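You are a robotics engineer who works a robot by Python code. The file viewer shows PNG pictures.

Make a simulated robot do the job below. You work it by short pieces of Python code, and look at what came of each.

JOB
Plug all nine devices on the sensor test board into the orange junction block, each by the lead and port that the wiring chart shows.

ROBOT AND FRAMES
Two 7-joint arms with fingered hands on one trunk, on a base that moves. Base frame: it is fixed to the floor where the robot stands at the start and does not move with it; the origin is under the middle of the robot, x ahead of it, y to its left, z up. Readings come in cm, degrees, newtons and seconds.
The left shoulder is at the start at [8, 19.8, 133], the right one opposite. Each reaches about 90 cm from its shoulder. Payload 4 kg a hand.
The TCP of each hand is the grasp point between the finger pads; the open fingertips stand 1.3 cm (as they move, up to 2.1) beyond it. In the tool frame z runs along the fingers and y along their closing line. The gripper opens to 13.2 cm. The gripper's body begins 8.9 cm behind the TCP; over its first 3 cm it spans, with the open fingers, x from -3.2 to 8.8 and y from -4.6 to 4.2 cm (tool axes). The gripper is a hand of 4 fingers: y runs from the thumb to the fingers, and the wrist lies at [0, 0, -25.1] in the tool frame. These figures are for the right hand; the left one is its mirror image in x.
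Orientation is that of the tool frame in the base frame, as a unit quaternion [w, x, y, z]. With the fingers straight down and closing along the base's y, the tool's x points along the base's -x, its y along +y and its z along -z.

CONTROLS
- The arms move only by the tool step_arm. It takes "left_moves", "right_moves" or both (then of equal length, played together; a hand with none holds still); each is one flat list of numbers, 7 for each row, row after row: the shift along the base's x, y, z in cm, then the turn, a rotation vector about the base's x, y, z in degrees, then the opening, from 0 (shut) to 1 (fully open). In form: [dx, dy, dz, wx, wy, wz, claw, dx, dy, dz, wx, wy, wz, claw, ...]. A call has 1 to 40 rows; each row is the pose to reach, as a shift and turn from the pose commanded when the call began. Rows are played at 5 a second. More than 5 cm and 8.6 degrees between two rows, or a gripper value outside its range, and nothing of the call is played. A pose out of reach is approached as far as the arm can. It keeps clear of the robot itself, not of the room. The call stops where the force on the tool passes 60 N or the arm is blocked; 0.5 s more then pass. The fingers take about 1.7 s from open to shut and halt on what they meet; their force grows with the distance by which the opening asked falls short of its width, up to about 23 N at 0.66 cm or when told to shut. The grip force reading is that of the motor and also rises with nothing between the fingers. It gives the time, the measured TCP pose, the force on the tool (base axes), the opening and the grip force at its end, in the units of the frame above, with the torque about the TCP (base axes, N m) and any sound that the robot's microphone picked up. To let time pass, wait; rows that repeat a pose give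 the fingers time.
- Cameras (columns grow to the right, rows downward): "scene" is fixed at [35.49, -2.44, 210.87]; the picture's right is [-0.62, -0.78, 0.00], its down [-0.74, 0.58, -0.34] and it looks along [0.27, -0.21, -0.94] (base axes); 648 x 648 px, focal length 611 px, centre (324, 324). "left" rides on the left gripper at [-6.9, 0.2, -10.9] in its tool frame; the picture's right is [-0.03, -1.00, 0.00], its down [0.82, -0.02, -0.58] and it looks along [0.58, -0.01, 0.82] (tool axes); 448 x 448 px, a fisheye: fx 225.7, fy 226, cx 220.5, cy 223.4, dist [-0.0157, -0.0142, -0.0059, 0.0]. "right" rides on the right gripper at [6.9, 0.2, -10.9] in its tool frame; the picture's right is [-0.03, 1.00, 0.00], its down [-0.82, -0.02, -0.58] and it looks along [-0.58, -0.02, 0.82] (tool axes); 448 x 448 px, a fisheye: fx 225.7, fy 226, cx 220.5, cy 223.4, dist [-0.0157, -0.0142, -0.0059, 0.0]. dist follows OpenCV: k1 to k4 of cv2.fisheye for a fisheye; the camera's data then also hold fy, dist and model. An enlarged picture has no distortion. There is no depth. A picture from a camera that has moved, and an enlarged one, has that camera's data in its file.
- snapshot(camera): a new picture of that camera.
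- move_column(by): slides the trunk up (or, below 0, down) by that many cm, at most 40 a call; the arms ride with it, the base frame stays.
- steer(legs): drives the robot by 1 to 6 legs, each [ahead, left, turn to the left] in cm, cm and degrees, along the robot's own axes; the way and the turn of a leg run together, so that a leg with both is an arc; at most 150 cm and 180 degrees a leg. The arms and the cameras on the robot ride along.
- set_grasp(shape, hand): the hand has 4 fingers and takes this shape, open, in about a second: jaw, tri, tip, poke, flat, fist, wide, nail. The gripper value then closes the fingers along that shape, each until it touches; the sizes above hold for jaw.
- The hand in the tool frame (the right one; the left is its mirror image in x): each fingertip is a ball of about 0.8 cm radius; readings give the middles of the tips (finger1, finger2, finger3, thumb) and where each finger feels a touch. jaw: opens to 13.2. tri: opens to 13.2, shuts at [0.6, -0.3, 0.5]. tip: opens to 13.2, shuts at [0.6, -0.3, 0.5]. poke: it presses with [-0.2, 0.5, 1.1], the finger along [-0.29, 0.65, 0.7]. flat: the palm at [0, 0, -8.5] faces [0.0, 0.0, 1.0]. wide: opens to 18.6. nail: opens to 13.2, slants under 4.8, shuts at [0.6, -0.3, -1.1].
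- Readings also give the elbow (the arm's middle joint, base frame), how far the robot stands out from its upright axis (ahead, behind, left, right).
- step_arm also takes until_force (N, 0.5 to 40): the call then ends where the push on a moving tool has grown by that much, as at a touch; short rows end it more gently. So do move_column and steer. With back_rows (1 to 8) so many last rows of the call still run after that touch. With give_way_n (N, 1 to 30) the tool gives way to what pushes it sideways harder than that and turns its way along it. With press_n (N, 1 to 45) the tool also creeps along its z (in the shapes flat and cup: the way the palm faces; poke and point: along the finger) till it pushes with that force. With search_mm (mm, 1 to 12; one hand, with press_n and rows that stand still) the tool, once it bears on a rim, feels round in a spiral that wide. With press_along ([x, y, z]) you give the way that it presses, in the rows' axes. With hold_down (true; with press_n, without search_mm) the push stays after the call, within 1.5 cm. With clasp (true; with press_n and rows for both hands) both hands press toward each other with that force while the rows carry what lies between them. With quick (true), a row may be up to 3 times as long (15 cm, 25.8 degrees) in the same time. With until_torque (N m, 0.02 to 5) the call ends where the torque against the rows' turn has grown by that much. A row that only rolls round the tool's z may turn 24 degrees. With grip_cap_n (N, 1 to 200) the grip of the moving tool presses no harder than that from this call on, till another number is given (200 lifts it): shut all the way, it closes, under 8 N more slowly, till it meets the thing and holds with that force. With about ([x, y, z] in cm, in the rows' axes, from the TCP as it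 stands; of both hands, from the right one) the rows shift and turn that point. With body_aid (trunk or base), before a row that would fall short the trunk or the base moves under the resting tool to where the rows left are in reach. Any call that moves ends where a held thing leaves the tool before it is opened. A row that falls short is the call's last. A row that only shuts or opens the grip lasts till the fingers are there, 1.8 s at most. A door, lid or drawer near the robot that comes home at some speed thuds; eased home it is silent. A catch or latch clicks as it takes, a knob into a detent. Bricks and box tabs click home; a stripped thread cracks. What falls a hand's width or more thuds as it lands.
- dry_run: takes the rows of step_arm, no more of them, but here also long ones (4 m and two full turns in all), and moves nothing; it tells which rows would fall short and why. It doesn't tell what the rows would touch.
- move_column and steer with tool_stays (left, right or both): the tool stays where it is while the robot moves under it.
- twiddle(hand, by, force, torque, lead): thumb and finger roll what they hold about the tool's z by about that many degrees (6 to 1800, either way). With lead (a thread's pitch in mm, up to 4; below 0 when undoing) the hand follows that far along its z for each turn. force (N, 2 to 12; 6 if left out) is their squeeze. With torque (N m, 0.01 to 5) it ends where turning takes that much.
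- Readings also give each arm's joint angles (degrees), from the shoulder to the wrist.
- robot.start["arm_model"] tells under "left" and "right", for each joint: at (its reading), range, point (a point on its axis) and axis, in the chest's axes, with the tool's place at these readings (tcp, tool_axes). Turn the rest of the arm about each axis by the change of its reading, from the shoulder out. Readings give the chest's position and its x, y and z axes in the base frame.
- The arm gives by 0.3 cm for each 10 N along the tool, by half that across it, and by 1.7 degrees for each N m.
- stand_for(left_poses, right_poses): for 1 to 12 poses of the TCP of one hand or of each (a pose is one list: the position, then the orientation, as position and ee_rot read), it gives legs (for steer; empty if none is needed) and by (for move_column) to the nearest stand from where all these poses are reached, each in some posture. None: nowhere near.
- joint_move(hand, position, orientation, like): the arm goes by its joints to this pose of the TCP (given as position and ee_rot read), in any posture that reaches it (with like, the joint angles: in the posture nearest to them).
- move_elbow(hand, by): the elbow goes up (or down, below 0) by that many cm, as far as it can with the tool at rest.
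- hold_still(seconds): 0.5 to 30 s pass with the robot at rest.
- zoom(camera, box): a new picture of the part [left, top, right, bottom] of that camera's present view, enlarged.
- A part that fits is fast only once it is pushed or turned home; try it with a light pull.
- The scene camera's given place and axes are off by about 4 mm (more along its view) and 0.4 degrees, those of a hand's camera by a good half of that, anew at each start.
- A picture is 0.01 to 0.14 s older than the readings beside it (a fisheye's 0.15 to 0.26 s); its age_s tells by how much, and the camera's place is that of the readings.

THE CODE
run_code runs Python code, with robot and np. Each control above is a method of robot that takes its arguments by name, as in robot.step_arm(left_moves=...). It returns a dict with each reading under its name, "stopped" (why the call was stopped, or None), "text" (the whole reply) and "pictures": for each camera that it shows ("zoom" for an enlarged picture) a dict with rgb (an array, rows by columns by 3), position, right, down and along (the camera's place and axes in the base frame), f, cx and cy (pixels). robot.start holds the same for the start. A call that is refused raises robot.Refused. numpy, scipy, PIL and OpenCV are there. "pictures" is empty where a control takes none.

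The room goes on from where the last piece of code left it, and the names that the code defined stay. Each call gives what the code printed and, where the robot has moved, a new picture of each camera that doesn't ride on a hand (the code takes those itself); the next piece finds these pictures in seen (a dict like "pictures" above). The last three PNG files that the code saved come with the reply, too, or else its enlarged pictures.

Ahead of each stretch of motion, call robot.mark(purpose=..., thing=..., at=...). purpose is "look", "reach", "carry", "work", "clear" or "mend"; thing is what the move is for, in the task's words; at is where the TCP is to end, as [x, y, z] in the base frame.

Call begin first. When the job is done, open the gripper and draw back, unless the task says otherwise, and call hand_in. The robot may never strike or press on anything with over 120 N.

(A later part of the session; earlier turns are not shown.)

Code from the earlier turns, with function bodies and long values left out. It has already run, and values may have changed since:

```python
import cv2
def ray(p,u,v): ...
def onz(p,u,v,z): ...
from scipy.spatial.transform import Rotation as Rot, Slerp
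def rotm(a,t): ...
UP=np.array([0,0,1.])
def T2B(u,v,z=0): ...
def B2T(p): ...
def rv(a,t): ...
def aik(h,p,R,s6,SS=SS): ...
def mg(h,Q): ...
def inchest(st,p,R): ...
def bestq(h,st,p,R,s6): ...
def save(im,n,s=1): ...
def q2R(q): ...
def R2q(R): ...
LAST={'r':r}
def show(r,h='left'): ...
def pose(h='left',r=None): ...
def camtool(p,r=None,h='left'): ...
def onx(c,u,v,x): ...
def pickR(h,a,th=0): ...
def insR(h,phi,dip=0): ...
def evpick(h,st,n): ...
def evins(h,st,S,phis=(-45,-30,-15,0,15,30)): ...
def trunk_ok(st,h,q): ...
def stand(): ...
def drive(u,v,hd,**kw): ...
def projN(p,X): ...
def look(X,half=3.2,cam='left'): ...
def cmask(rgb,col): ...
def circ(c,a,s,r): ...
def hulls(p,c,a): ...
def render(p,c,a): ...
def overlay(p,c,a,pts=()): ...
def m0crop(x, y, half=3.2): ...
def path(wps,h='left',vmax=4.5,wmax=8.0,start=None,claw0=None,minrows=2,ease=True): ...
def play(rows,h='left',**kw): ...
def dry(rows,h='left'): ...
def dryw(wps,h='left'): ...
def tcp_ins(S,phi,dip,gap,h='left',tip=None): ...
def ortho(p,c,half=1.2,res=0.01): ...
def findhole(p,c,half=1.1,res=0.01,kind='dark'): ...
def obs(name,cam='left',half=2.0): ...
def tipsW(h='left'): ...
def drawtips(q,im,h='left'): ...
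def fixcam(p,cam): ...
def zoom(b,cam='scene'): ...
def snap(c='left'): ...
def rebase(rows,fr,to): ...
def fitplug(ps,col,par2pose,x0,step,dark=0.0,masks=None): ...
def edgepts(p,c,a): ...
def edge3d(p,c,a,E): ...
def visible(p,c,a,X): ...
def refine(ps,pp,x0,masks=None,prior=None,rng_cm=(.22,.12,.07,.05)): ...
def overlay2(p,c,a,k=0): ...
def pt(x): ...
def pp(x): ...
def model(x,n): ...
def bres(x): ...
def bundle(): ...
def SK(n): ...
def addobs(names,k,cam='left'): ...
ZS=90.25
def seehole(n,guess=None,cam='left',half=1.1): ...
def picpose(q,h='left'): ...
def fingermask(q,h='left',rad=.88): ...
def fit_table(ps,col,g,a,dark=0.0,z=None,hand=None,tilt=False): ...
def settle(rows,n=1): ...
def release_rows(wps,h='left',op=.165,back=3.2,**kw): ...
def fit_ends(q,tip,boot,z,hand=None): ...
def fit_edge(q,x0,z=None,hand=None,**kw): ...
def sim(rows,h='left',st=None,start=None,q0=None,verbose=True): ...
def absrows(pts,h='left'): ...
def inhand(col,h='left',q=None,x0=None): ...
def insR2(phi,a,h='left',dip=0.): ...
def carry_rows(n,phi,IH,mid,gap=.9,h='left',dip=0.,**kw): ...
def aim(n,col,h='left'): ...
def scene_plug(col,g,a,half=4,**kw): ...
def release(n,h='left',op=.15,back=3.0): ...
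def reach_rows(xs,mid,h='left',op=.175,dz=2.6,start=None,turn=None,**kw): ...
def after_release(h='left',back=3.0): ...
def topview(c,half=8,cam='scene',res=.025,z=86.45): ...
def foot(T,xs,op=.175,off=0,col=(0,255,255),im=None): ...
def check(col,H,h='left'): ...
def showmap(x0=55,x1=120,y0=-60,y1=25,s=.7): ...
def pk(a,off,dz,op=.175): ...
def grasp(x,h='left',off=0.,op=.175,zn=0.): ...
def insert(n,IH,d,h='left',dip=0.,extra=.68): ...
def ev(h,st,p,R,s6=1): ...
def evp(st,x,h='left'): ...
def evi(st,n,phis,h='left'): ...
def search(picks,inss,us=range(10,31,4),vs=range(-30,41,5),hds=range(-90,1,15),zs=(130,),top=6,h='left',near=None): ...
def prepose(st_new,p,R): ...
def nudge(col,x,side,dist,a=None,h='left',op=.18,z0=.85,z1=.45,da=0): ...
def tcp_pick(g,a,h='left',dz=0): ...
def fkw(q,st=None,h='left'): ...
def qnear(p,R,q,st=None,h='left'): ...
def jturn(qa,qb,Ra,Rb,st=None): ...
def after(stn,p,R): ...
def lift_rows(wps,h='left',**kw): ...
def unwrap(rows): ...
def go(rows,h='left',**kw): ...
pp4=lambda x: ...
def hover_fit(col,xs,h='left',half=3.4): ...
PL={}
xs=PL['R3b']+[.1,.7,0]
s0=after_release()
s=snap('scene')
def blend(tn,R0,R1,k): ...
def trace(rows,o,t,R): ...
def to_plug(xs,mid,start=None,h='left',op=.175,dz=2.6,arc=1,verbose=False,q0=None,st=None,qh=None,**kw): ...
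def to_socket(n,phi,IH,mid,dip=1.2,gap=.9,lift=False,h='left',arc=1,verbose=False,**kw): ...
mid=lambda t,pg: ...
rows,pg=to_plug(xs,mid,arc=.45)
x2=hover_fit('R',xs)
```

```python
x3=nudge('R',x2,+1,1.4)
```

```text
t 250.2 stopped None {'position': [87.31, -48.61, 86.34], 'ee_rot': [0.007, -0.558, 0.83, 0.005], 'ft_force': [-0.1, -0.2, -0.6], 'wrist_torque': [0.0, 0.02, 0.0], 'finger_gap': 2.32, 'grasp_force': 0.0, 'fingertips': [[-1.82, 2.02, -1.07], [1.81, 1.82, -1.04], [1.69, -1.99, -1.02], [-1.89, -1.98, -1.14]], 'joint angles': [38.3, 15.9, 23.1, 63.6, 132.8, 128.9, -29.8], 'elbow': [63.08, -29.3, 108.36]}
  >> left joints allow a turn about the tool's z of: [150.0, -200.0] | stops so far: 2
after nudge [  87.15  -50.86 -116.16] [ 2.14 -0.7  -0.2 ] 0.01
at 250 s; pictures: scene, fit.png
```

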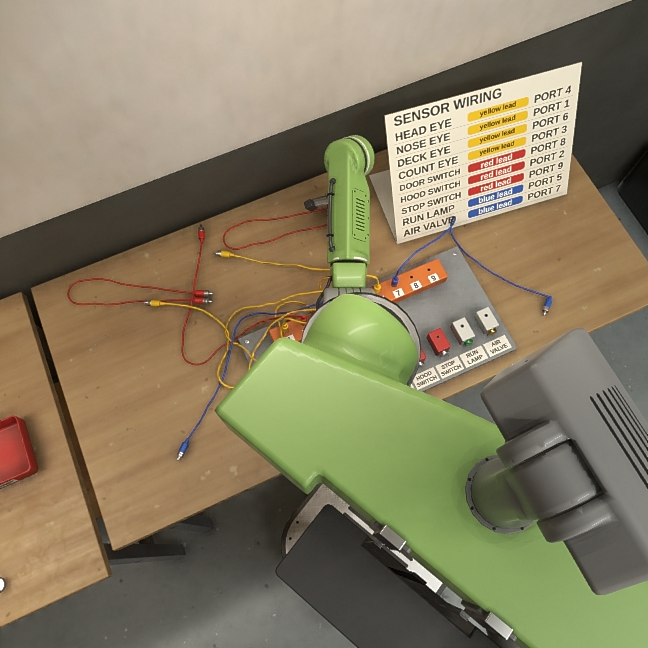

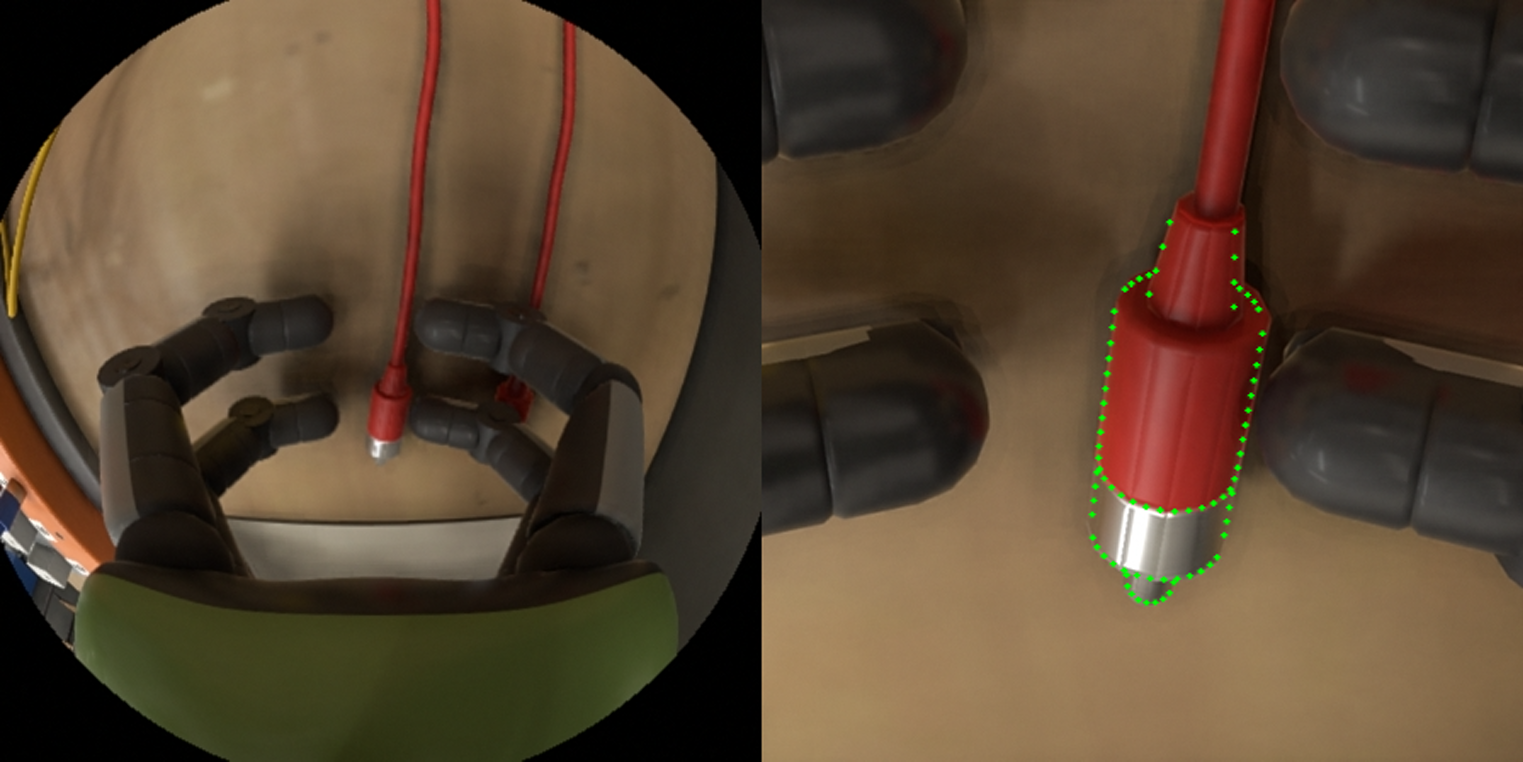

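```python
r=grasp(x3,off=.25); IH=inhand('R'); print(IH['x'].round(2),IH['zg'],IH['rms']); save(np.hstack([snap('left')['rgb'],IH['im']]),'fit',1.5)
mid=lambda t,p2:[(t+[-.8,0,8],.1),(T2B(90,-27.5,101.5),.38),(T2B(81,-31,105),.72),(p2+[-.6,-.2,6],.95)]
rows,p2=to_socket('P8',15,IH,mid,lift=True,verbose=True,arc=.4)
```

```text
t 251.0 stopped None {'position': [87.77, -48.83, 85.81], 'ee_rot': [0.007, -0.532, 0.847, 0.005], 'ft_force': [-0.4, 0.7, 0.7], 'wrist_torque': [-0.02, 0.01, -0.02], 'finger_gap': 2.31, 'grasp_force': 0.1, 'fingertips': [[-1.82, 2.02, -1.07], [1.82, 1.92, -1.13], [1.82, -1.84, -1.07], [-1.89, -1.98, -1.14]], 'touch': [None, [2.26, 1.46, -0.32], None, None], 'joint angles': [38.3, 17.5, 21.9, 61.7, 134.2, 126.7, -32.0], 'elbow': [63.55, -29.7, 108.51]}
  >> left joints allow a turn about the tool's z of: [150.0, -200.0] | stops so far: 2
t 253.2 stopped None {'position': [87.69, -48.77, 85.55], 'ee_rot': [0.008, -0.532, 0.847, 0.006], 'ft_force': [0.5, 0.1, 1.8], 'mean force': [-0.34, 0.24, 2.25], 'wrist_torque': [0.0, 0.01, 0.02], 'finger_gap': 0.47, 'grasp_force': 4.6, 'fingertips': [[-1.76, 0.61, -1.06], [1.79, 1.25, -1.26], [1.76, -1.35, -1.27], [-1.8, -0.92, -1.04]], 'touch': [[-1.79, 0.55, -0.23], [1.92, 0.78, -1.05], [1.85, -0.69, -1.19], None], 'joint angles': [38.3, 17.6, 21.8, 61.7, 134.3, 126.4, -31.7], 'elbow': [63.8, -29.9, 108.56]}
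  >> left joints allow a turn about the tool's z of: [150.0, -200.0] | stops so far: 2
[ 2.16  0.02 -2.67 -0.18  0.3 ] 0.3452616289332563 0.005842465958881075
sim n 20 wrist radius min 34.0 dist 41.8 55.1 margin 19.7 step 14.9 J2min -27.0 J6 126.0 144.0 end [-24. -24.  55.  44.  50. 126. -30.]
[ 96.8 -26.4] 86.1 wrist [ 97. -27.] 111.0 r 50.0 [ 38.  19.  20.  62. 133. 128. -32.]
[ 96.8 -26.4] 87.0 wrist [ 97. -27.] 112.0 r 50.0 [ 38.  20.  19.  64. 132. 130. -34.]
[ 96.8 -26.4] 88.1 wrist [ 97. -27.] 113.0 r 50.0 [ 38.  19.  22.  63. 130. 133. -36.]
[ 96.6 -26.4] 90.3 wrist [ 96. -28.] 115.0 r 49.0 [ 36.  17.  27.  64. 124. 137. -40.]
[ 95.9 -26.6] 93.9 wrist [ 93. -30.] 119.0 r 48.0 [ 32.  10.  42.  58. 114. 141. -46.]
[ 94.7 -26.8] 96.6 wrist [ 90. -33.] 120.0 r 47.0 [ 28.   3.  54.  55. 106. 142. -49.]
[ 93.1 -27. ] 98.8 wrist [ 86. -35.] 122.0 r 45.0 [ 23.  -4.  66.  50. 100. 141. -50.]
[ 91.2 -27.2] 100.6 wrist [ 82. -36.] 122.0 r 43.0 [ 18. -10.  73.  50.  93. 141. -51.]
[ 89.4 -27.6] 101.9 wrist [ 78. -38.] 122.0 r 42.0 [ 13. -15.  75.  52.  86. 141. -53.]
[ 87.5 -28.3] 102.9 wrist [ 74. -39.] 121.0 r 40.0 [  7. -19.  75.  55.  78. 142. -54.]
[ 85.4 -29.1] 103.9 wrist [ 70. -40.] 120.0 r 39.0 [  1. -21.  72.  60.  70. 144. -57.]
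[ 83.4 -29.9] 104.6 wrist [ 66. -41.] 119.0 r 38.0 [ -5. -22.  71.  62.  63. 144. -59.]
[ 81.6 -30.7] 105.0 wrist [ 63. -42.] 117.0 r 38.0 [-11. -24.  70.  62.  57. 143. -58.]
[ 80.1 -31.5] 104.9 wrist [ 59. -42.] 114.0 r 37.0 [-15. -27.  71.  59.  54. 140. -55.]
[ 78.7 -32.5] 104.2 wrist [ 57. -42.] 111.0 r 37.0 [-20. -27.  67.  58.  50. 138. -52.]
[ 77.7 -33.3] 103.0 wrist [ 54. -42.] 107.0 r 36.0 [-23. -27.  64.  55.  48. 135. -48.]
[ 77.6 -33.4] 100.3 wrist [ 54. -41.] 102.0 r 35.0 [-24. -26.  60.  52.  48. 130. -40.]
[ 77.8 -33.2] 97.3 wrist [ 54. -40.] 98.0 r 34.0 [-24. -24.  56.  48.  49. 127. -34.]
[ 78.  -33.1] 96.0 wrist [ 54. -40.] 97.0 r 34.0 [-24. -24.  55.  44.  50. 126. -30.]
[ 78.  -33.1] 96.0 wrist [ 54. -40.] 97.0 r 34.0 [-24. -24.  55.  44.  50. 126. -30.]
at 254 s; pictures: scene, fit.png
```

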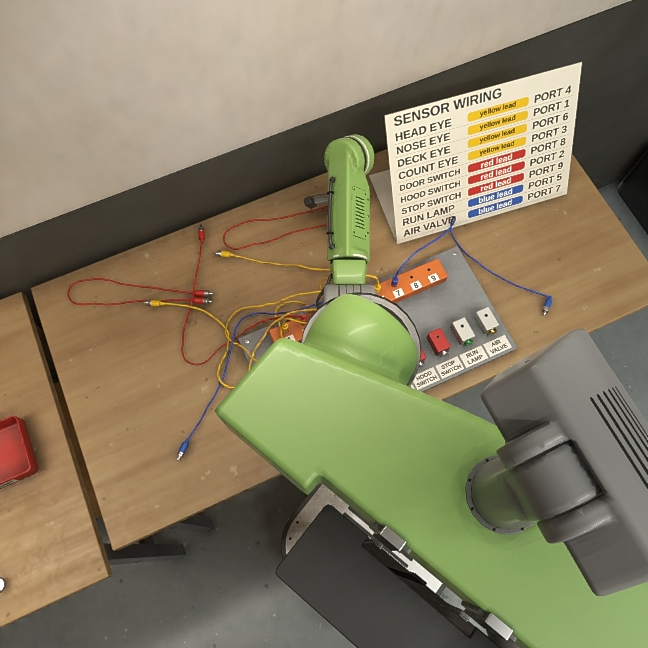

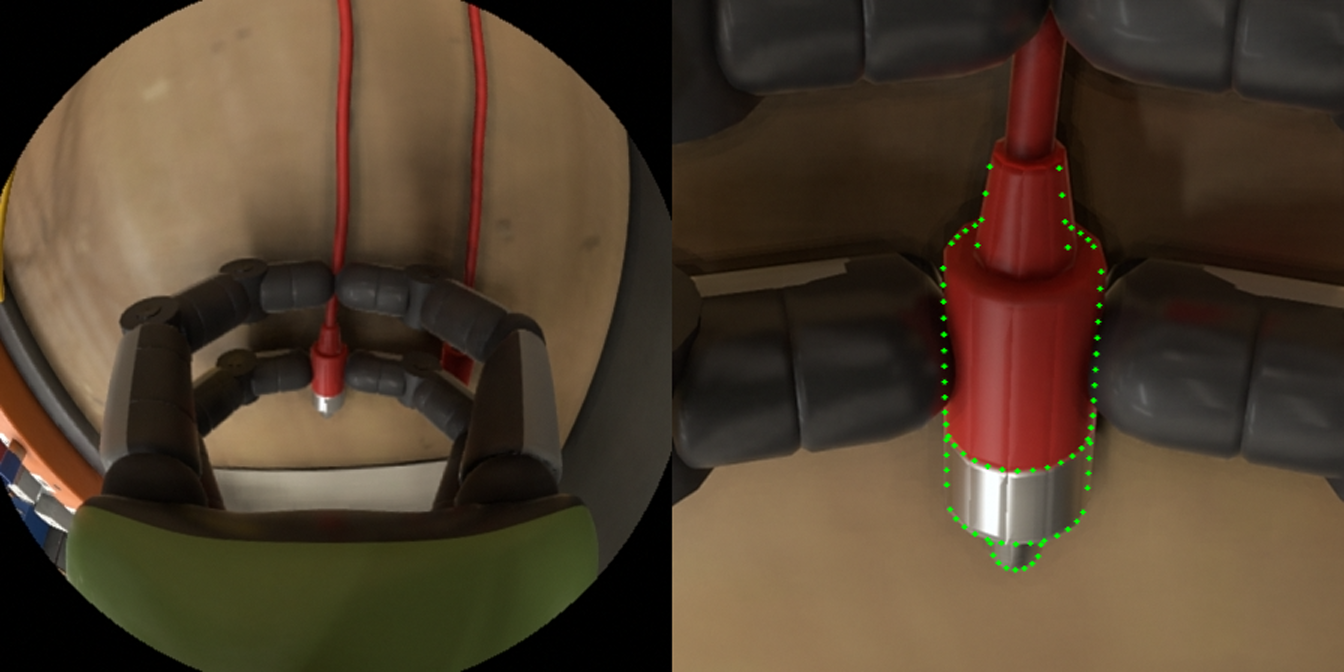

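```python
mid=lambda t,p2:[(t+[-.8,0,8],.1),(T2B(90,-27.5,102),.38),(T2B(81,-31,106),.72),(p2+[-1.3,-.2,6.5],.95),(p2+[-.9,0,2],1)]
rows,p2=to_socket('P8',15,IH,mid,lift=True,arc=.4,dip=1.5)
robot.mark(purpose='carry',thing='red lead to port 8',at=p2.tolist())
r=go(rows); IH,H,d=aim('P8','R')
```

```text
sim n 20 wrist radius min 33.9 dist 41.4 55.1 margin 18.5 step 15.3 J2min -28.0 J6 126.0 145.0 end [-24. -23.  52.  49.  50. 126. -32.]
t 258.6 stopped None {'position': [68.12, -50.96, 96.04], 'ee_rot': [0.697, -0.002, 0.717, 0.009], 'ft_force': [-0.5, 0.9, -0.3], 'wrist_torque': [-0.03, -0.01, -0.01], 'finger_gap': 0.41, 'grasp_force': 4.7, 'fingertips': [[-1.84, 0.65, -0.98], [1.79, 1.25, -1.26], [1.76, -1.35, -1.27], [-1.8, -0.92, -1.04]], 'touch': [None, [1.79, 0.71, -1.12], [1.74, -0.73, -1.09], None], 'joint angles': [-23.6, -21.3, 45.9, 55.0, 49.0, 126.4, -34.2], 'elbow': [48.25, -22.28, 106.17]}
  >> left joints allow a turn about the tool's z of: [150.0, -210.0] | stops so far: 2
inhand [ 2.1   0.   -5.14  0.14  0.29] zg 0.35 rms 0.007 tilt [-0.118  0.007 -0.993] hole-model [0.06 0.11 0.04] 0.81 d [-0.13  0.34 -1.02]
at 259 s; pictures: scene, fit.png
```

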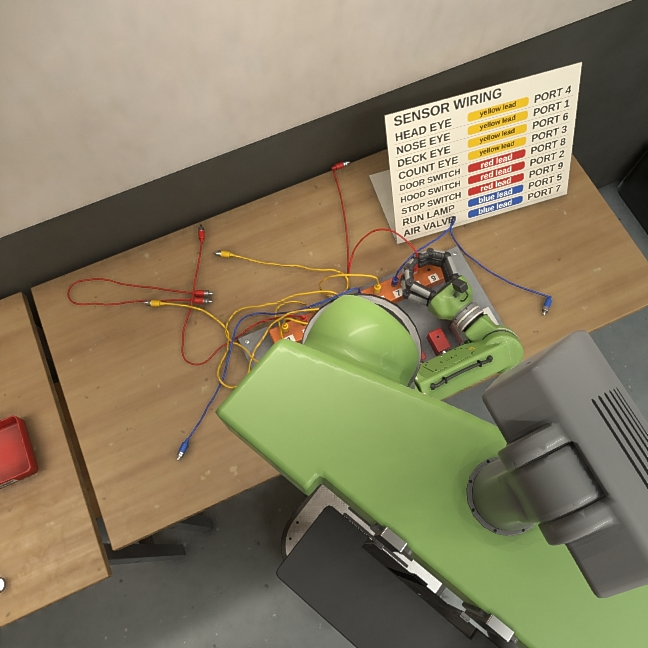

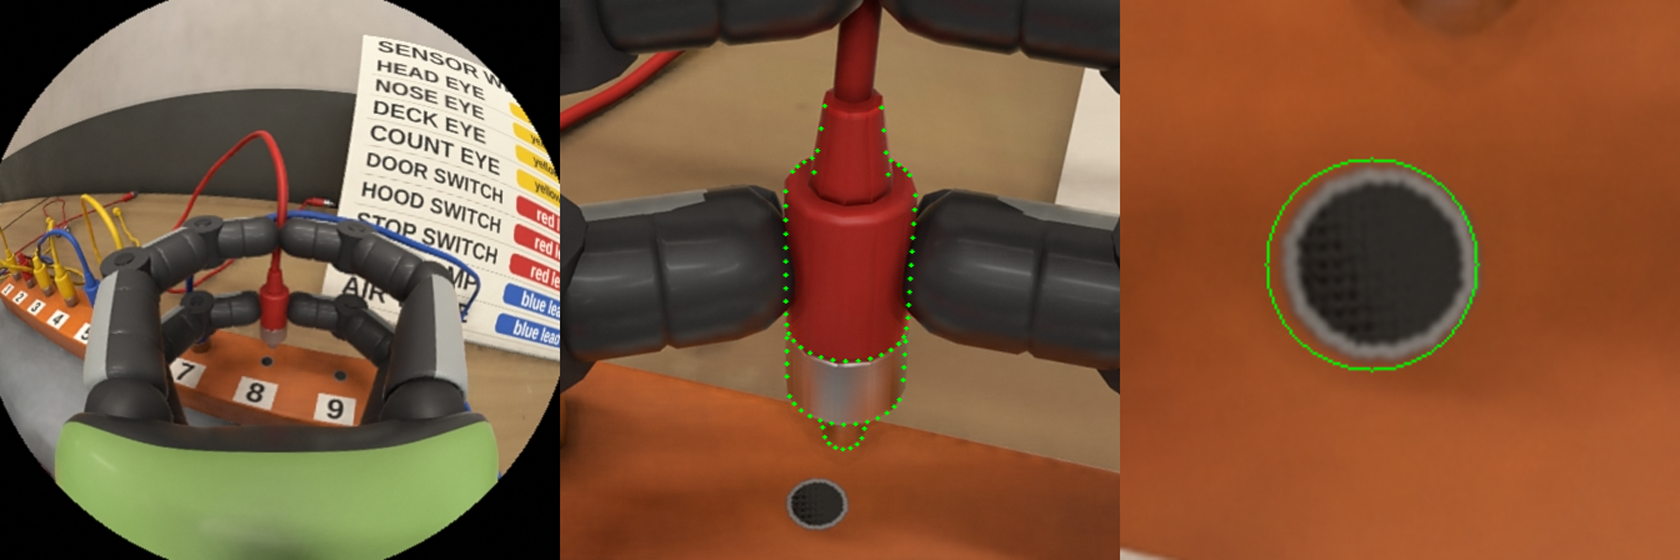

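```python
ok=insert('P8',IH,d,dip=1.1); print(ok); I=check('R',H); showmap(60,115,-75,10,.7)
```

```text
t 261.2 stopped stopped in row 9 (left hand): the force on the tool changed by as much as was asked; the commanded pose now lies on the row's line, as far along as the tool got {'position': [67.66, -50.65, 94.43], 'ee_rot': [0.702, -0.006, 0.712, 0.006], 'ft_force': [0.0, 0.0, -2.1], 'wrist_torque': [0.0, -0.06, -0.03], 'finger_gap': 0.33, 'grasp_force': 10.2, 'fingertips': [[-1.74, 0.56, -1.19], [1.8, 1.23, -1.17], [1.88, -1.18, -1.07], [-1.8, -0.82, -1.15]], 'touch': [None, [1.86, 0.71, -1.17], [1.88, -0.74, -1.08], None], 'joint angles': [-24.3, -19.6, 43.3, 52.6, 48.4, 127.5, -31.1], 'elbow': [48.21, -22.87, 105.81]}
  >> left joints allow a turn about the tool's z of: [160.0, -210.0] | stops so far: 2 | stopped in row 9 (left hand): the force on the tool changed by as much as was asked; the commanded pose now lies on the row's line, as far along as the tool got
depth 0.61
t 263.0 stopped None {'position': [67.76, -50.53, 93.72], 'ee_rot': [0.703, -0.007, 0.711, 0.003], 'ft_force': [0.9, 0.0, 9.3], 'wrist_torque': [-0.01, 0.03, 0.03], 'finger_gap': 0.22, 'grasp_force': 22.0, 'fingertips': [[-1.76, 0.51, -1.07], [1.8, 1.23, -1.17], [1.85, -1.01, -1.16], [-1.8, -0.82, -1.15]], 'touch': [None, [1.76, 0.73, -1.25], [1.83, -0.71, -1.13], None], 'joint angles': [-24.2, -18.5, 41.9, 51.6, 48.9, 127.0, -29.3], 'elbow': [48.34, -23.0, 105.38]}
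  >> left joints allow a turn about the tool's z of: [160.0, -200.0] | heard: snap | stops so far: 2
depth 1.32
True
after [ 2.24  0.03 -1.66  0.33  0.59] tip-hole [ 0.32  0.06 -1.61] [-0.04  -0.001 -0.999]
at 263 s; pictures: scene, fit.png, map.png
```

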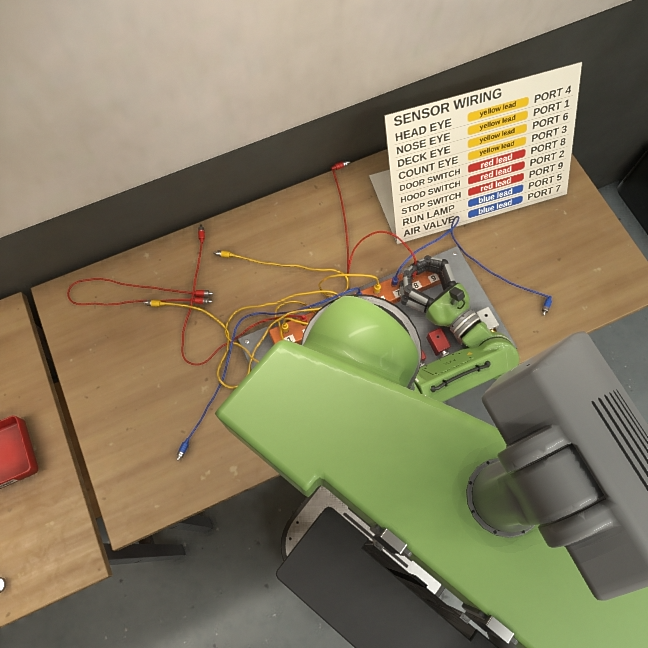

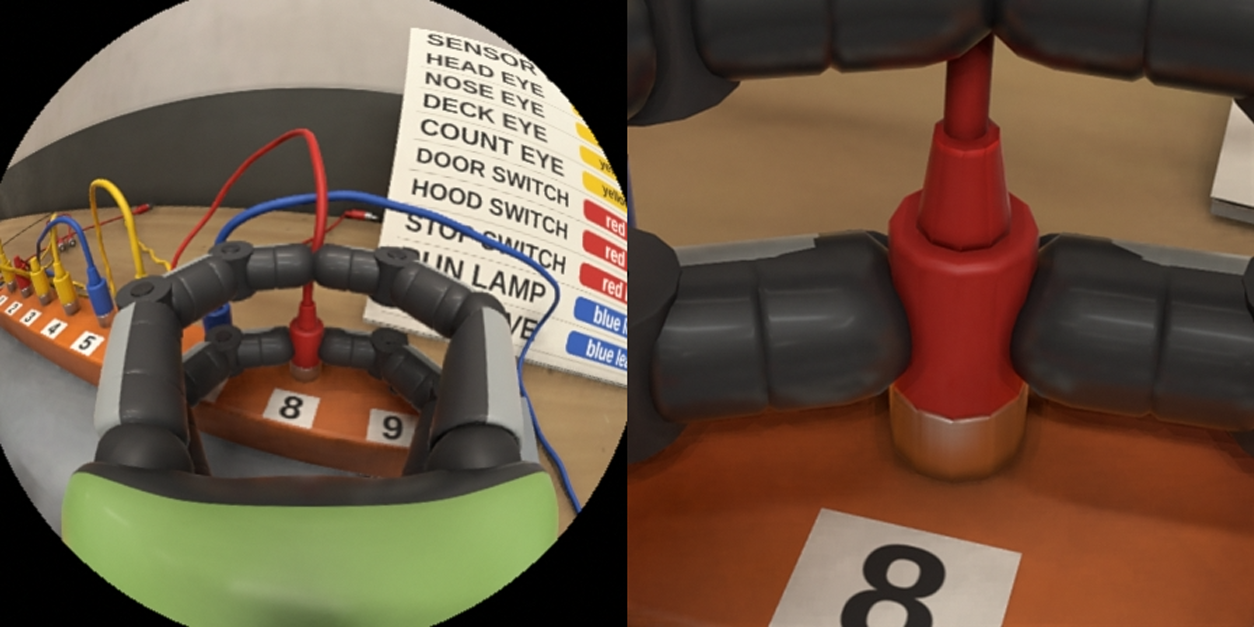

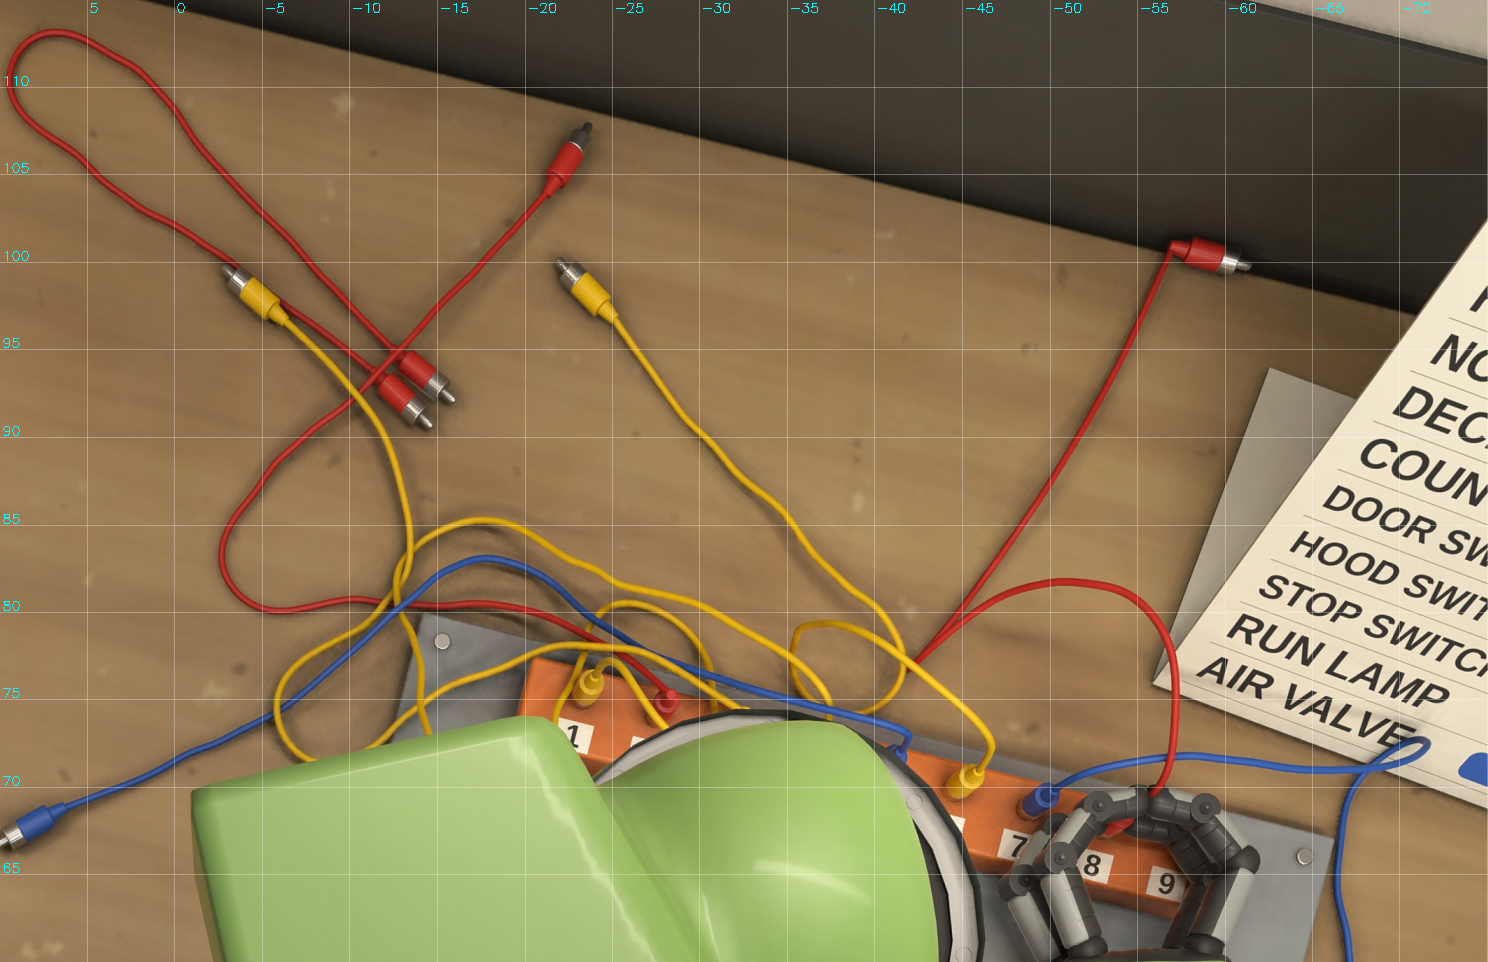

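```python
qs=look([100,-58,86.5],6,'scene'); ql=look([100,-58,86.5],9,'left'); save(np.hstack([qs['rgb'],cv2.resize(ql['rgb'],(648,648))]),'z',1.3)
ql2=look([84,-47,88],14,'left'); save(ql2['rgb'],'z2',2)
```

```text
at 263 s; pictures: z.png, z2.png
```

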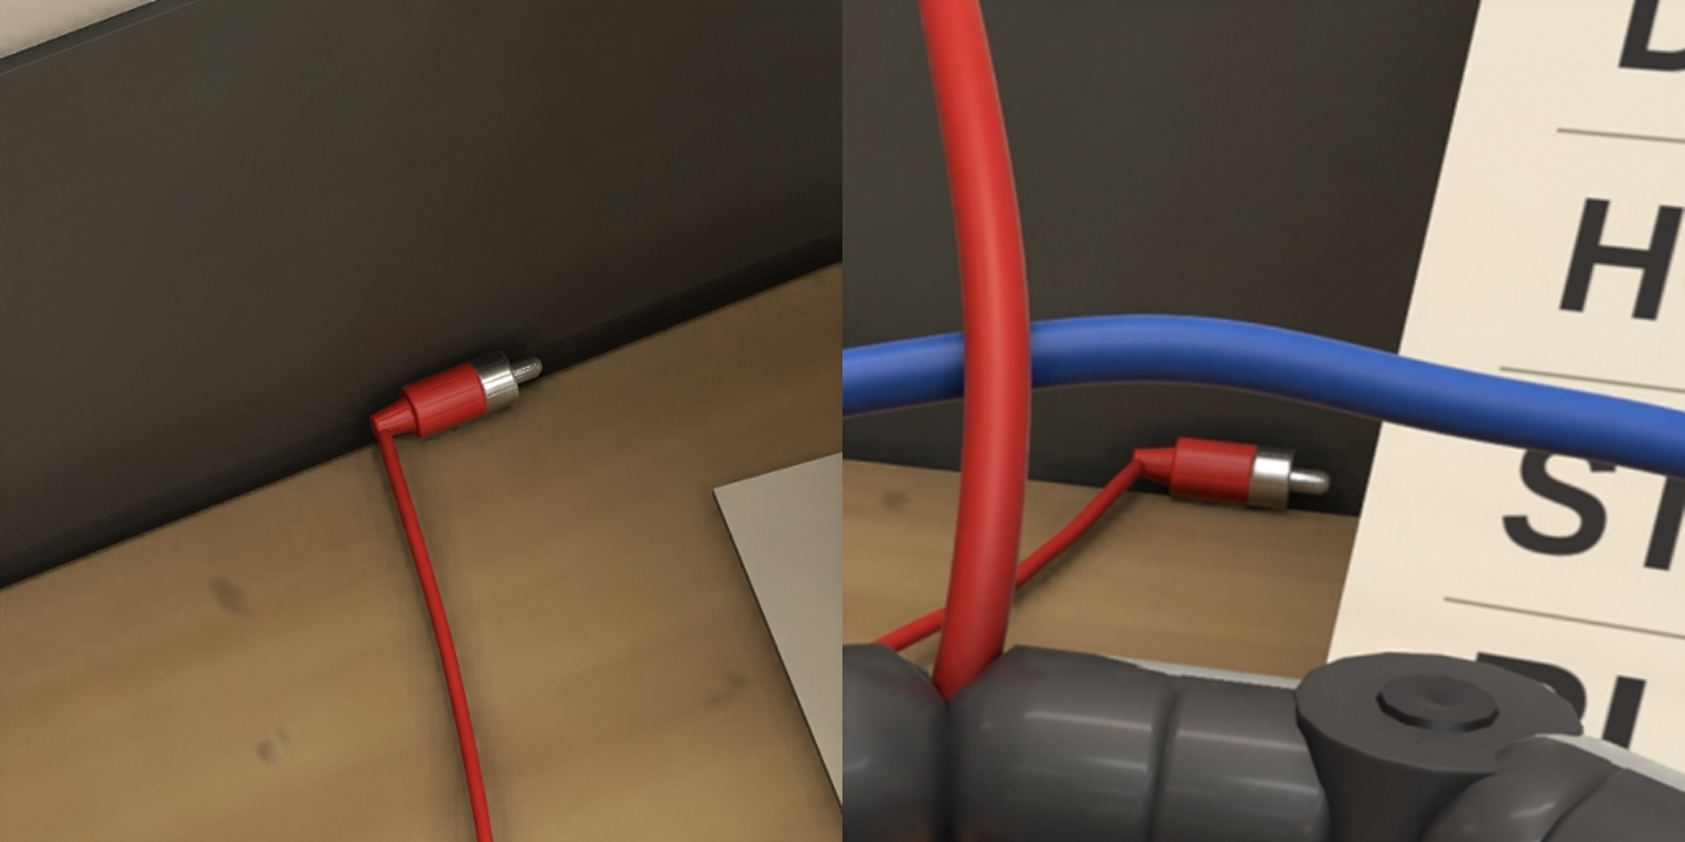

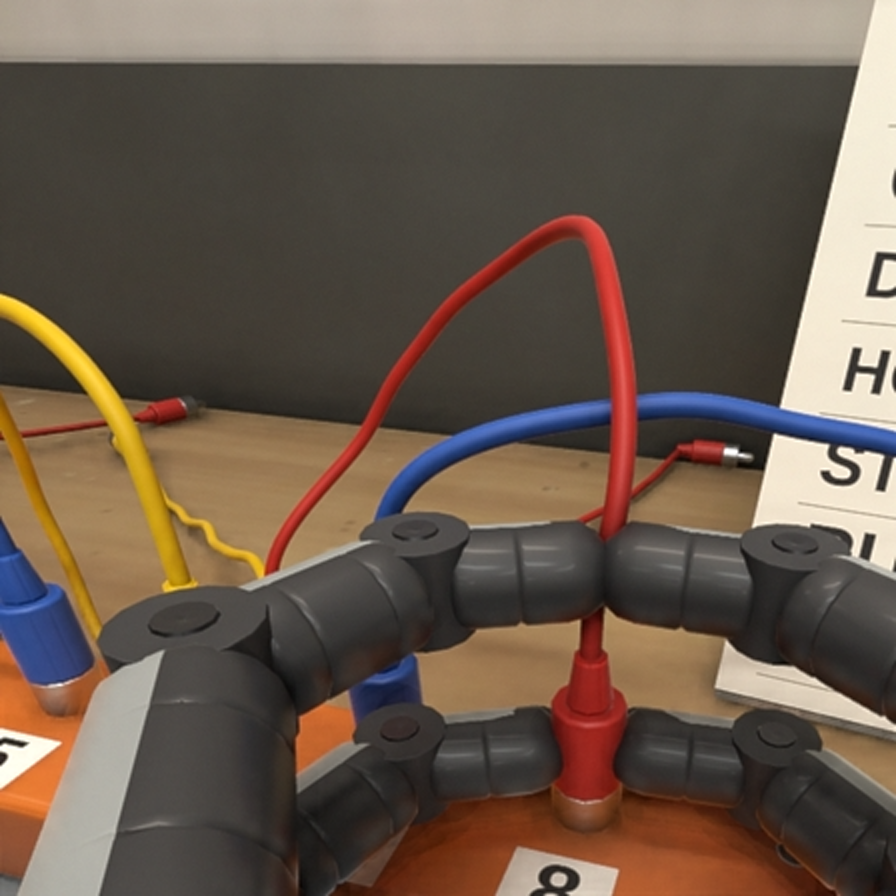

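```python
s=snap('scene')
def toch(X,st): C=rotm(UP,np.radians(st[2])); return (C.T@(X-T2B(st[0],st[1],0)))[:2]
for z in (20,30,40):
    print(z,[toch(onz(s,*p,z),(7.96,-1.67,-28.2)).round() for p in [(303,600),(320,552),(365,539),(420,534),(450,552),(478,640)]],[toch(onz(s,*p,z),stand()).round() for p in [(285,548),(295,515),(320,488)]])
q=zoom([90,480,330,648],'scene'); save(q['rgb'],'z',1.3); print(q['rgb'].shape)
print([np.round(B2T(onz(s,*p,0)[:2]),1) for p in [(183,543),(186,555),(208,518)]])
```

```text
20 [array([11., 23.]), array([23., 16.]), array([24.,  2.]), array([ 23., -14.]), array([ 16., -22.]), array([ -7., -24.])] [array([-18.,  19.]), array([-9., 22.]), array([ 2., 21.])]
30 [array([12., 22.]), array([23., 16.]), array([24.,  3.]), array([ 23., -13.]), array([ 17., -20.]), array([ -6., -22.])] [array([-17.,  18.]), array([-9., 22.]), array([ 1., 21.])]
40 [array([13., 22.]), array([23., 15.]), array([24.,  3.]), array([ 23., -11.]), array([ 17., -18.]), array([ -4., -20.])] [array([-17.,  18.]), array([-9., 21.]), array([ 1., 20.])]
(648, 648, 3)
[array([55.4, 47.2]), array([51.5, 47.6]), array([59.2, 37. ])]
at 263 s; pictures: z.png
```

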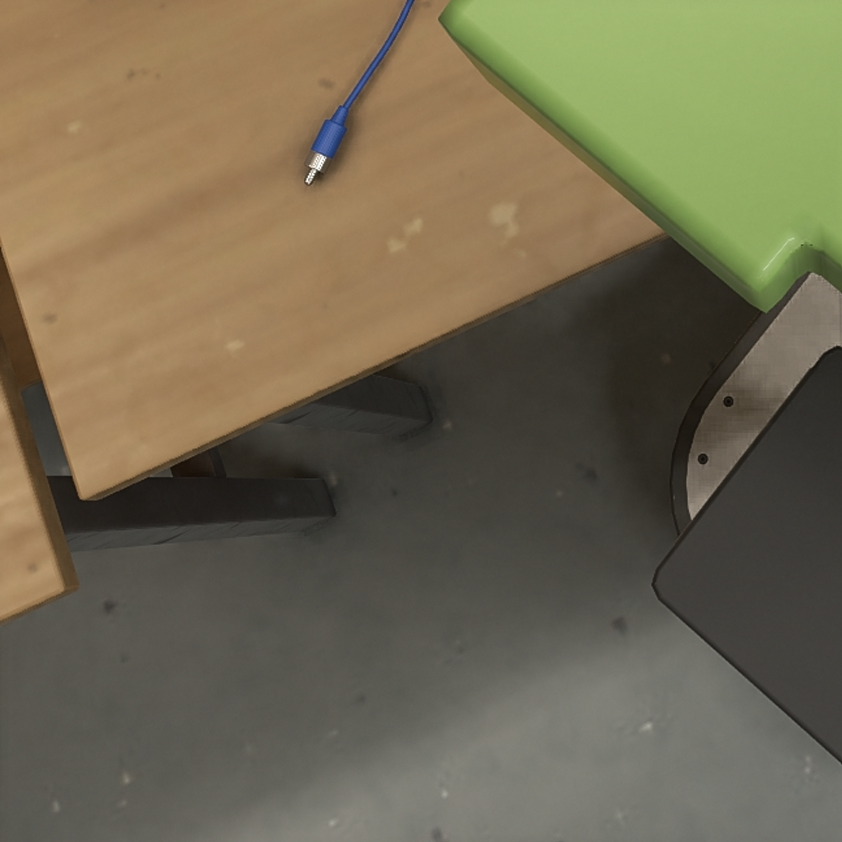

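```python
stN=(28.5,18,-78,135.3)
print([round(evp(stN,PL[k])) for k in('Y4a','Y2l')],[[round(evi(stN,n,[p])[0]) for p in(0,5,10)] for n in('D3','D4')])
xs=PL['Y4a']+[0,.5,0]
def virt(stn,xs):
    p,R=prepose(stn,np.r_[xs[:2],0],rotm(UP,np.radians(xs[2]))); return np.array([p[0],p[1],np.degrees(np.arctan2(R[1,0],R[0,0]))])
xv=virt(stN,xs); print(xv,B2T(xv[:2]))
s0=after_release()
mid=lambda t,pg:[(t+[-.5,0,7],.04),(T2B(77,-30,107.5),.15),(T2B(88,-27,106),.42),(T2B(95,-26,101),.7),(pg+[-.3,.2,4],.96)]
rows,pg=to_plug(xv,mid,start=s0,verbose=True,claw0=.15,arc=1)
```

```text
[17, 34] [[13, 16, 10], [19, 24, 20]]
[ 94.34794981 -47.40687549  44.77371369] [102.94496212 -23.47940057]
sim n 31 wrist radius min 34.8 dist 41.9 58.0 margin 8.4 step 10.8 J2min -30.0 J6 118.0 156.0 end [ 42.  24.  34.  37. 141. 118. 130.]
[ 74.7 -33.7] 97.0 wrist [ 51. -40.] 98.0 r 35.0 [-29. -20.  47.  53.  43. 137. -39.]
[ 74.5 -33.7] 101.4 wrist [ 51. -41.] 103.0 r 36.0 [-29. -22.  52.  59.  39. 142. -47.]
[ 74.8 -32.9] 104.3 wrist [ 52. -42.] 107.0 r 36.0 [-27. -24.  58.  61.  36. 147. -51.]
[ 75.8 -31.2] 106.6 wrist [ 53. -42.] 111.0 r 36.0 [-24. -28.  65.  63.  35. 150. -51.]
[ 77. -30.] 107.5 wrist [ 56. -41.] 114.0 r 36.0 [-21. -30.  70.  63.  36. 152. -48.]
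[ 78.3 -29.6] 107.5 wrist [ 58. -42.] 115.0 r 37.0 [-18. -28.  73.  58.  38. 153. -42.]
[ 79.8 -29.2] 107.4 wrist [ 61. -43.] 116.0 r 38.0 [-14. -25.  73.  57.  39. 155. -38.]
[ 81.4 -28.7] 107.2 wrist [ 63. -43.] 117.0 r 39.0 [-10. -22.  72.  56.  41. 156. -34.]
[ 83.  -28.3] 107.0 wrist [ 66. -43.] 118.0 r 40.0 [ -6. -21.  75.  51.  45. 155. -26.]
[ 84.6 -27.9] 106.7 wrist [ 69. -43.] 119.0 r 41.0 [ -2. -18.  74.  51.  48. 155. -22.]
[ 86.1 -27.5] 106.4 wrist [ 72. -43.] 120.0 r 42.0 [  1. -16.  77.  46.  54. 153. -14.]
[ 87.4 -27.1] 106.1 wrist [ 74. -42.] 121.0 r 43.0 [  4. -13.  76.  46.  57. 154.  -9.]
[ 88.5 -26.9] 105.8 wrist [ 77. -42.] 122.0 r 44.0 [  7. -10.  77.  43.  60. 154.  -3.]
[ 89.5 -26.7] 105.4 wrist [ 79. -42.] 122.0 r 45.0 [ 10.  -7.  79.  36.  64. 154.   6.]
[ 90.4 -26.5] 104.9 wrist [ 81. -41.] 123.0 r 46.0 [ 12.  -5.  80.  31.  69. 152.  15.]
[ 91.3 -26.4] 104.3 wrist [ 83. -41.] 123.0 r 47.0 [ 15.  -1.  78.  29.  72. 153.  21.]
[ 92.1 -26.3] 103.7 wrist [ 85. -40.] 123.0 r 48.0 [ 17.   2.  76.  28.  76. 153.  28.]
[ 92.9 -26.2] 103.0 wrist [ 87. -39.] 123.0 r 49.0 [ 19.   4.  77.  24.  83. 149.  39.]
[ 93.7 -26.2] 102.2 wrist [ 89. -38.] 124.0 r 49.0 [ 22.   6.  75.  24.  88. 148.  46.]
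[ 94.6 -26.1] 101.4 wrist [ 91. -37.] 124.0 r 50.0 [ 24.   7.  73.  24.  93. 146.  54.]
[ 95.5 -25.9] 100.6 wrist [ 92. -36.] 123.0 r 50.0 [ 26.  10.  70.  25.  98. 145.  62.]
[ 96.4 -25.8] 99.8 wrist [ 94. -35.] 123.0 r 51.0 [ 29.  13.  65.  27. 101. 144.  68.]
[ 97.5 -25.6] 98.9 wrist [ 96. -33.] 123.0 r 52.0 [ 31.  16.  60.  29. 105. 144.  75.]
[ 98.5 -25.4] 98.0 wrist [ 98. -32.] 122.0 r 53.0 [ 33.  18.  58.  27. 111. 140.  84.]
[ 99.5 -25.3] 96.9 wrist [ 99. -31.] 121.0 r 54.0 [ 35.  20.  53.  30. 116. 138.  92.]
[100.4 -25.1] 95.6 wrist [100. -29.] 120.0 r 54.0 [ 37.  22.  46.  34. 120. 136.  99.]
[101.1 -25.1] 94.1 wrist [101. -28.] 119.0 r 54.0 [ 39.  23.  44.  35. 127. 131. 109.]
[101.6 -25.1] 92.2 wrist [102. -26.] 117.0 r 54.0 [ 41.  23.  40.  37. 133. 127. 118.]
[101.8 -25.2] 89.7 wrist [102. -25.] 115.0 r 54.0 [ 42.  24.  36.  37. 139. 121. 126.]
[101.9 -25.2] 88.4 wrist [102. -25.] 113.0 r 54.0 [ 42.  24.  34.  37. 141. 118. 130.]
[101.9 -25.2] 88.4 wrist [102. -25.] 113.0 r 54.0 [ 42.  24.  34.  37. 141. 118. 130.]
at 263 s; pictures: none, as the robot has not moved
```

```python
r=release('P8')
rows,pg=to_plug(xv,mid,arc=1); t,R=pose()
k=[i for i,a in enumerate(rows) if B2T((t+a[:3])[:2])[0]>93.3][0]; part=rows[:k+1]; rr=dry(unwrap(part))
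if 'every row' in rr['text']:
    robot.mark(purpose='reach',thing='yellow lead for DECK EYE',at=tcp_pick(xs[:2],xs[2],dz=2.6)[0].tolist())
    r=go(part)
    if not r['stopped']: r=drive(*stN[:3])
    save(snap('left')['rgb'],'l',1.5)
```

```text
t 266.3 stopped None {'position': [64.79, -50.63, 94.42], 'ee_rot': [0.703, -0.007, 0.711, 0.004], 'ft_force': [0.0, -0.5, 0.7], 'wrist_torque': [-0.01, 0.0, 0.0], 'finger_gap': 2.08, 'grasp_force': 0.0, 'fingertips': [[-1.81, 1.75, -1.08], [1.82, 1.74, -1.11], [1.81, -1.92, -1.16], [-1.93, -1.8, -1.15]], 'joint angles': [-29.2, -18.2, 43.5, 50.5, 44.5, 135.3, -35.2], 'elbow': [47.54, -23.48, 105.56]}
  >> left joints allow a turn about the tool's z of: [150.0, -210.0] | stops so far: 2
sim n 31 wrist radius min 34.9 dist 42.0 58.0 margin 8.8 step 10.3 J2min -29.0 J6 118.0 155.0 end [ 42.  24.  33.  38. 141. 118. 130.]
dry 19 every row is in reach
left fingertips at the last pose, as now bent (base frame): [[82.1, -48.7, 102.0], [85.3, -50.5, 102.3], [86.7, -47.7, 104.2], [83.5, -45.9, 103.9]]
t 271.1 stopped None {'position': [84.7, -47.8, 102.1], 'ee_rot': [-0.251, 0.933, -0.238, 0.1], 'ft_force': [-0.6, -0.4, -1.3], 'wrist_torque': [-0.04, -0.03, 0.02], 'finger_gap': 2.17, 'grasp_force': 0.0, 'fingertips': [[-1.77, 1.92, -1.07], [1.9, 1.89, -0.96], [1.81, -1.92, -1.16], [-1.86, -1.92, -1.05]], 'joint angles': [22.1, 6.8, 61.4, 43.7, 70.8, 165.1, 26.4], 'elbow': [59.81, -33.97, 115.66]}
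  >> left joints allow a turn about the tool's z of: [230.0, -140.0] | stops so far: 2
t 273.5 stopped None {'position': [88.22, -23.21, 102.16], 'ee_rot': [-0.249, 0.931, -0.246, 0.103], 'ft_force': [0.8, -0.1, -1.3], 'wrist_torque': [0.02, -0.01, -0.02], 'finger_gap': 2.17, 'grasp_force': 0.1, 'fingertips': [[-1.77, 1.92, -1.07], [1.9, 1.89, -0.96], [1.81, -1.92, -1.16], [-1.86, -1.92, -1.05]], 'joint angles': [22.0, 6.6, 61.6, 43.6, 70.8, 165.0, 26.5], 'elbow': [63.86, -9.19, 115.95]}
  >> stops so far: 2
stand [ 29.3  17.9 -78.1 135.3] [59.0, 27.5, 52.1, 47.4]
at 274 s; pictures: scene, l.png
```

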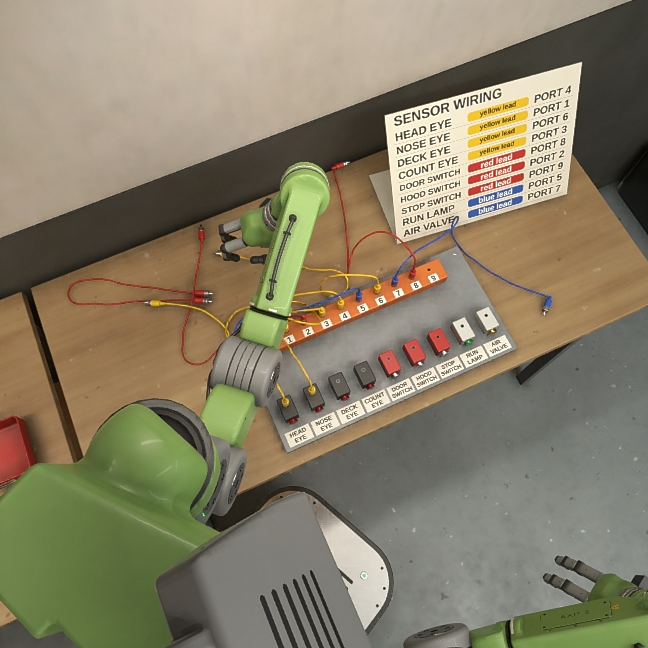

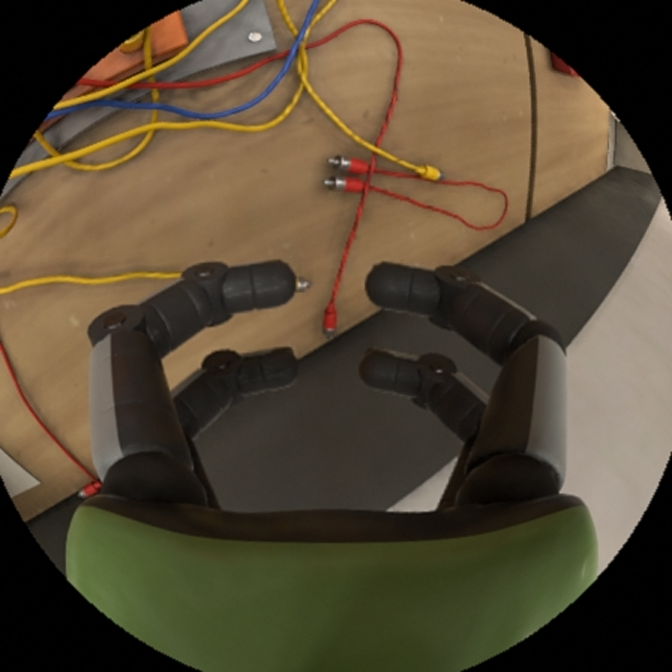

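```python
rows,pg=to_plug(xs,lambda t,pg:[(pg+[-2,-.3,8],.45),(pg+[-.3,0,3.5],.88)],arc=1); dry(unwrap(rows))
r=go(rows); x2=hover_fit('Y',xs)
```

```text
sim n 13 wrist radius min 49.3 dist 50.8 57.3 margin 17.3 step 9.8 J2min 6.0 J6 123.0 147.0 end [ 42.  24.  28.  47. 139. 123. 127.]
dry 13 every row is in reach
left fingertips at the last pose, as now bent (base frame): [[96.2, -27.2, 89.5], [98.8, -24.7, 89.5], [96.1, -22.0, 89.5], [93.5, -24.5, 89.5]]
t 276.3 stopped None {'position': [96.14, -24.67, 88.38], 'ee_rot': [0.002, 0.928, 0.374, -0.01], 'ft_force': [0.5, 0.1, -0.1], 'wrist_torque': [-0.03, -0.02, -0.04], 'finger_gap': 2.17, 'grasp_force': 0.0, 'fingertips': [[-1.77, 1.92, -1.07], [1.9, 1.89, -0.96], [1.81, -1.92, -1.16], [-1.86, -1.92, -1.05]], 'joint angles': [42.6, 31.8, 8.8, 62.1, 134.5, 129.5, 122.9], 'elbow': [71.55, -6.19, 110.44]}
  >> left joints allow a turn about the tool's z of: [300.0, -50.0] | stops so far: 2
fit [ 97.68 -23.02  45.1 ] moved [0.07 0.07 1.43] rms 0.005
at 276 s; pictures: scene, fit.png
```

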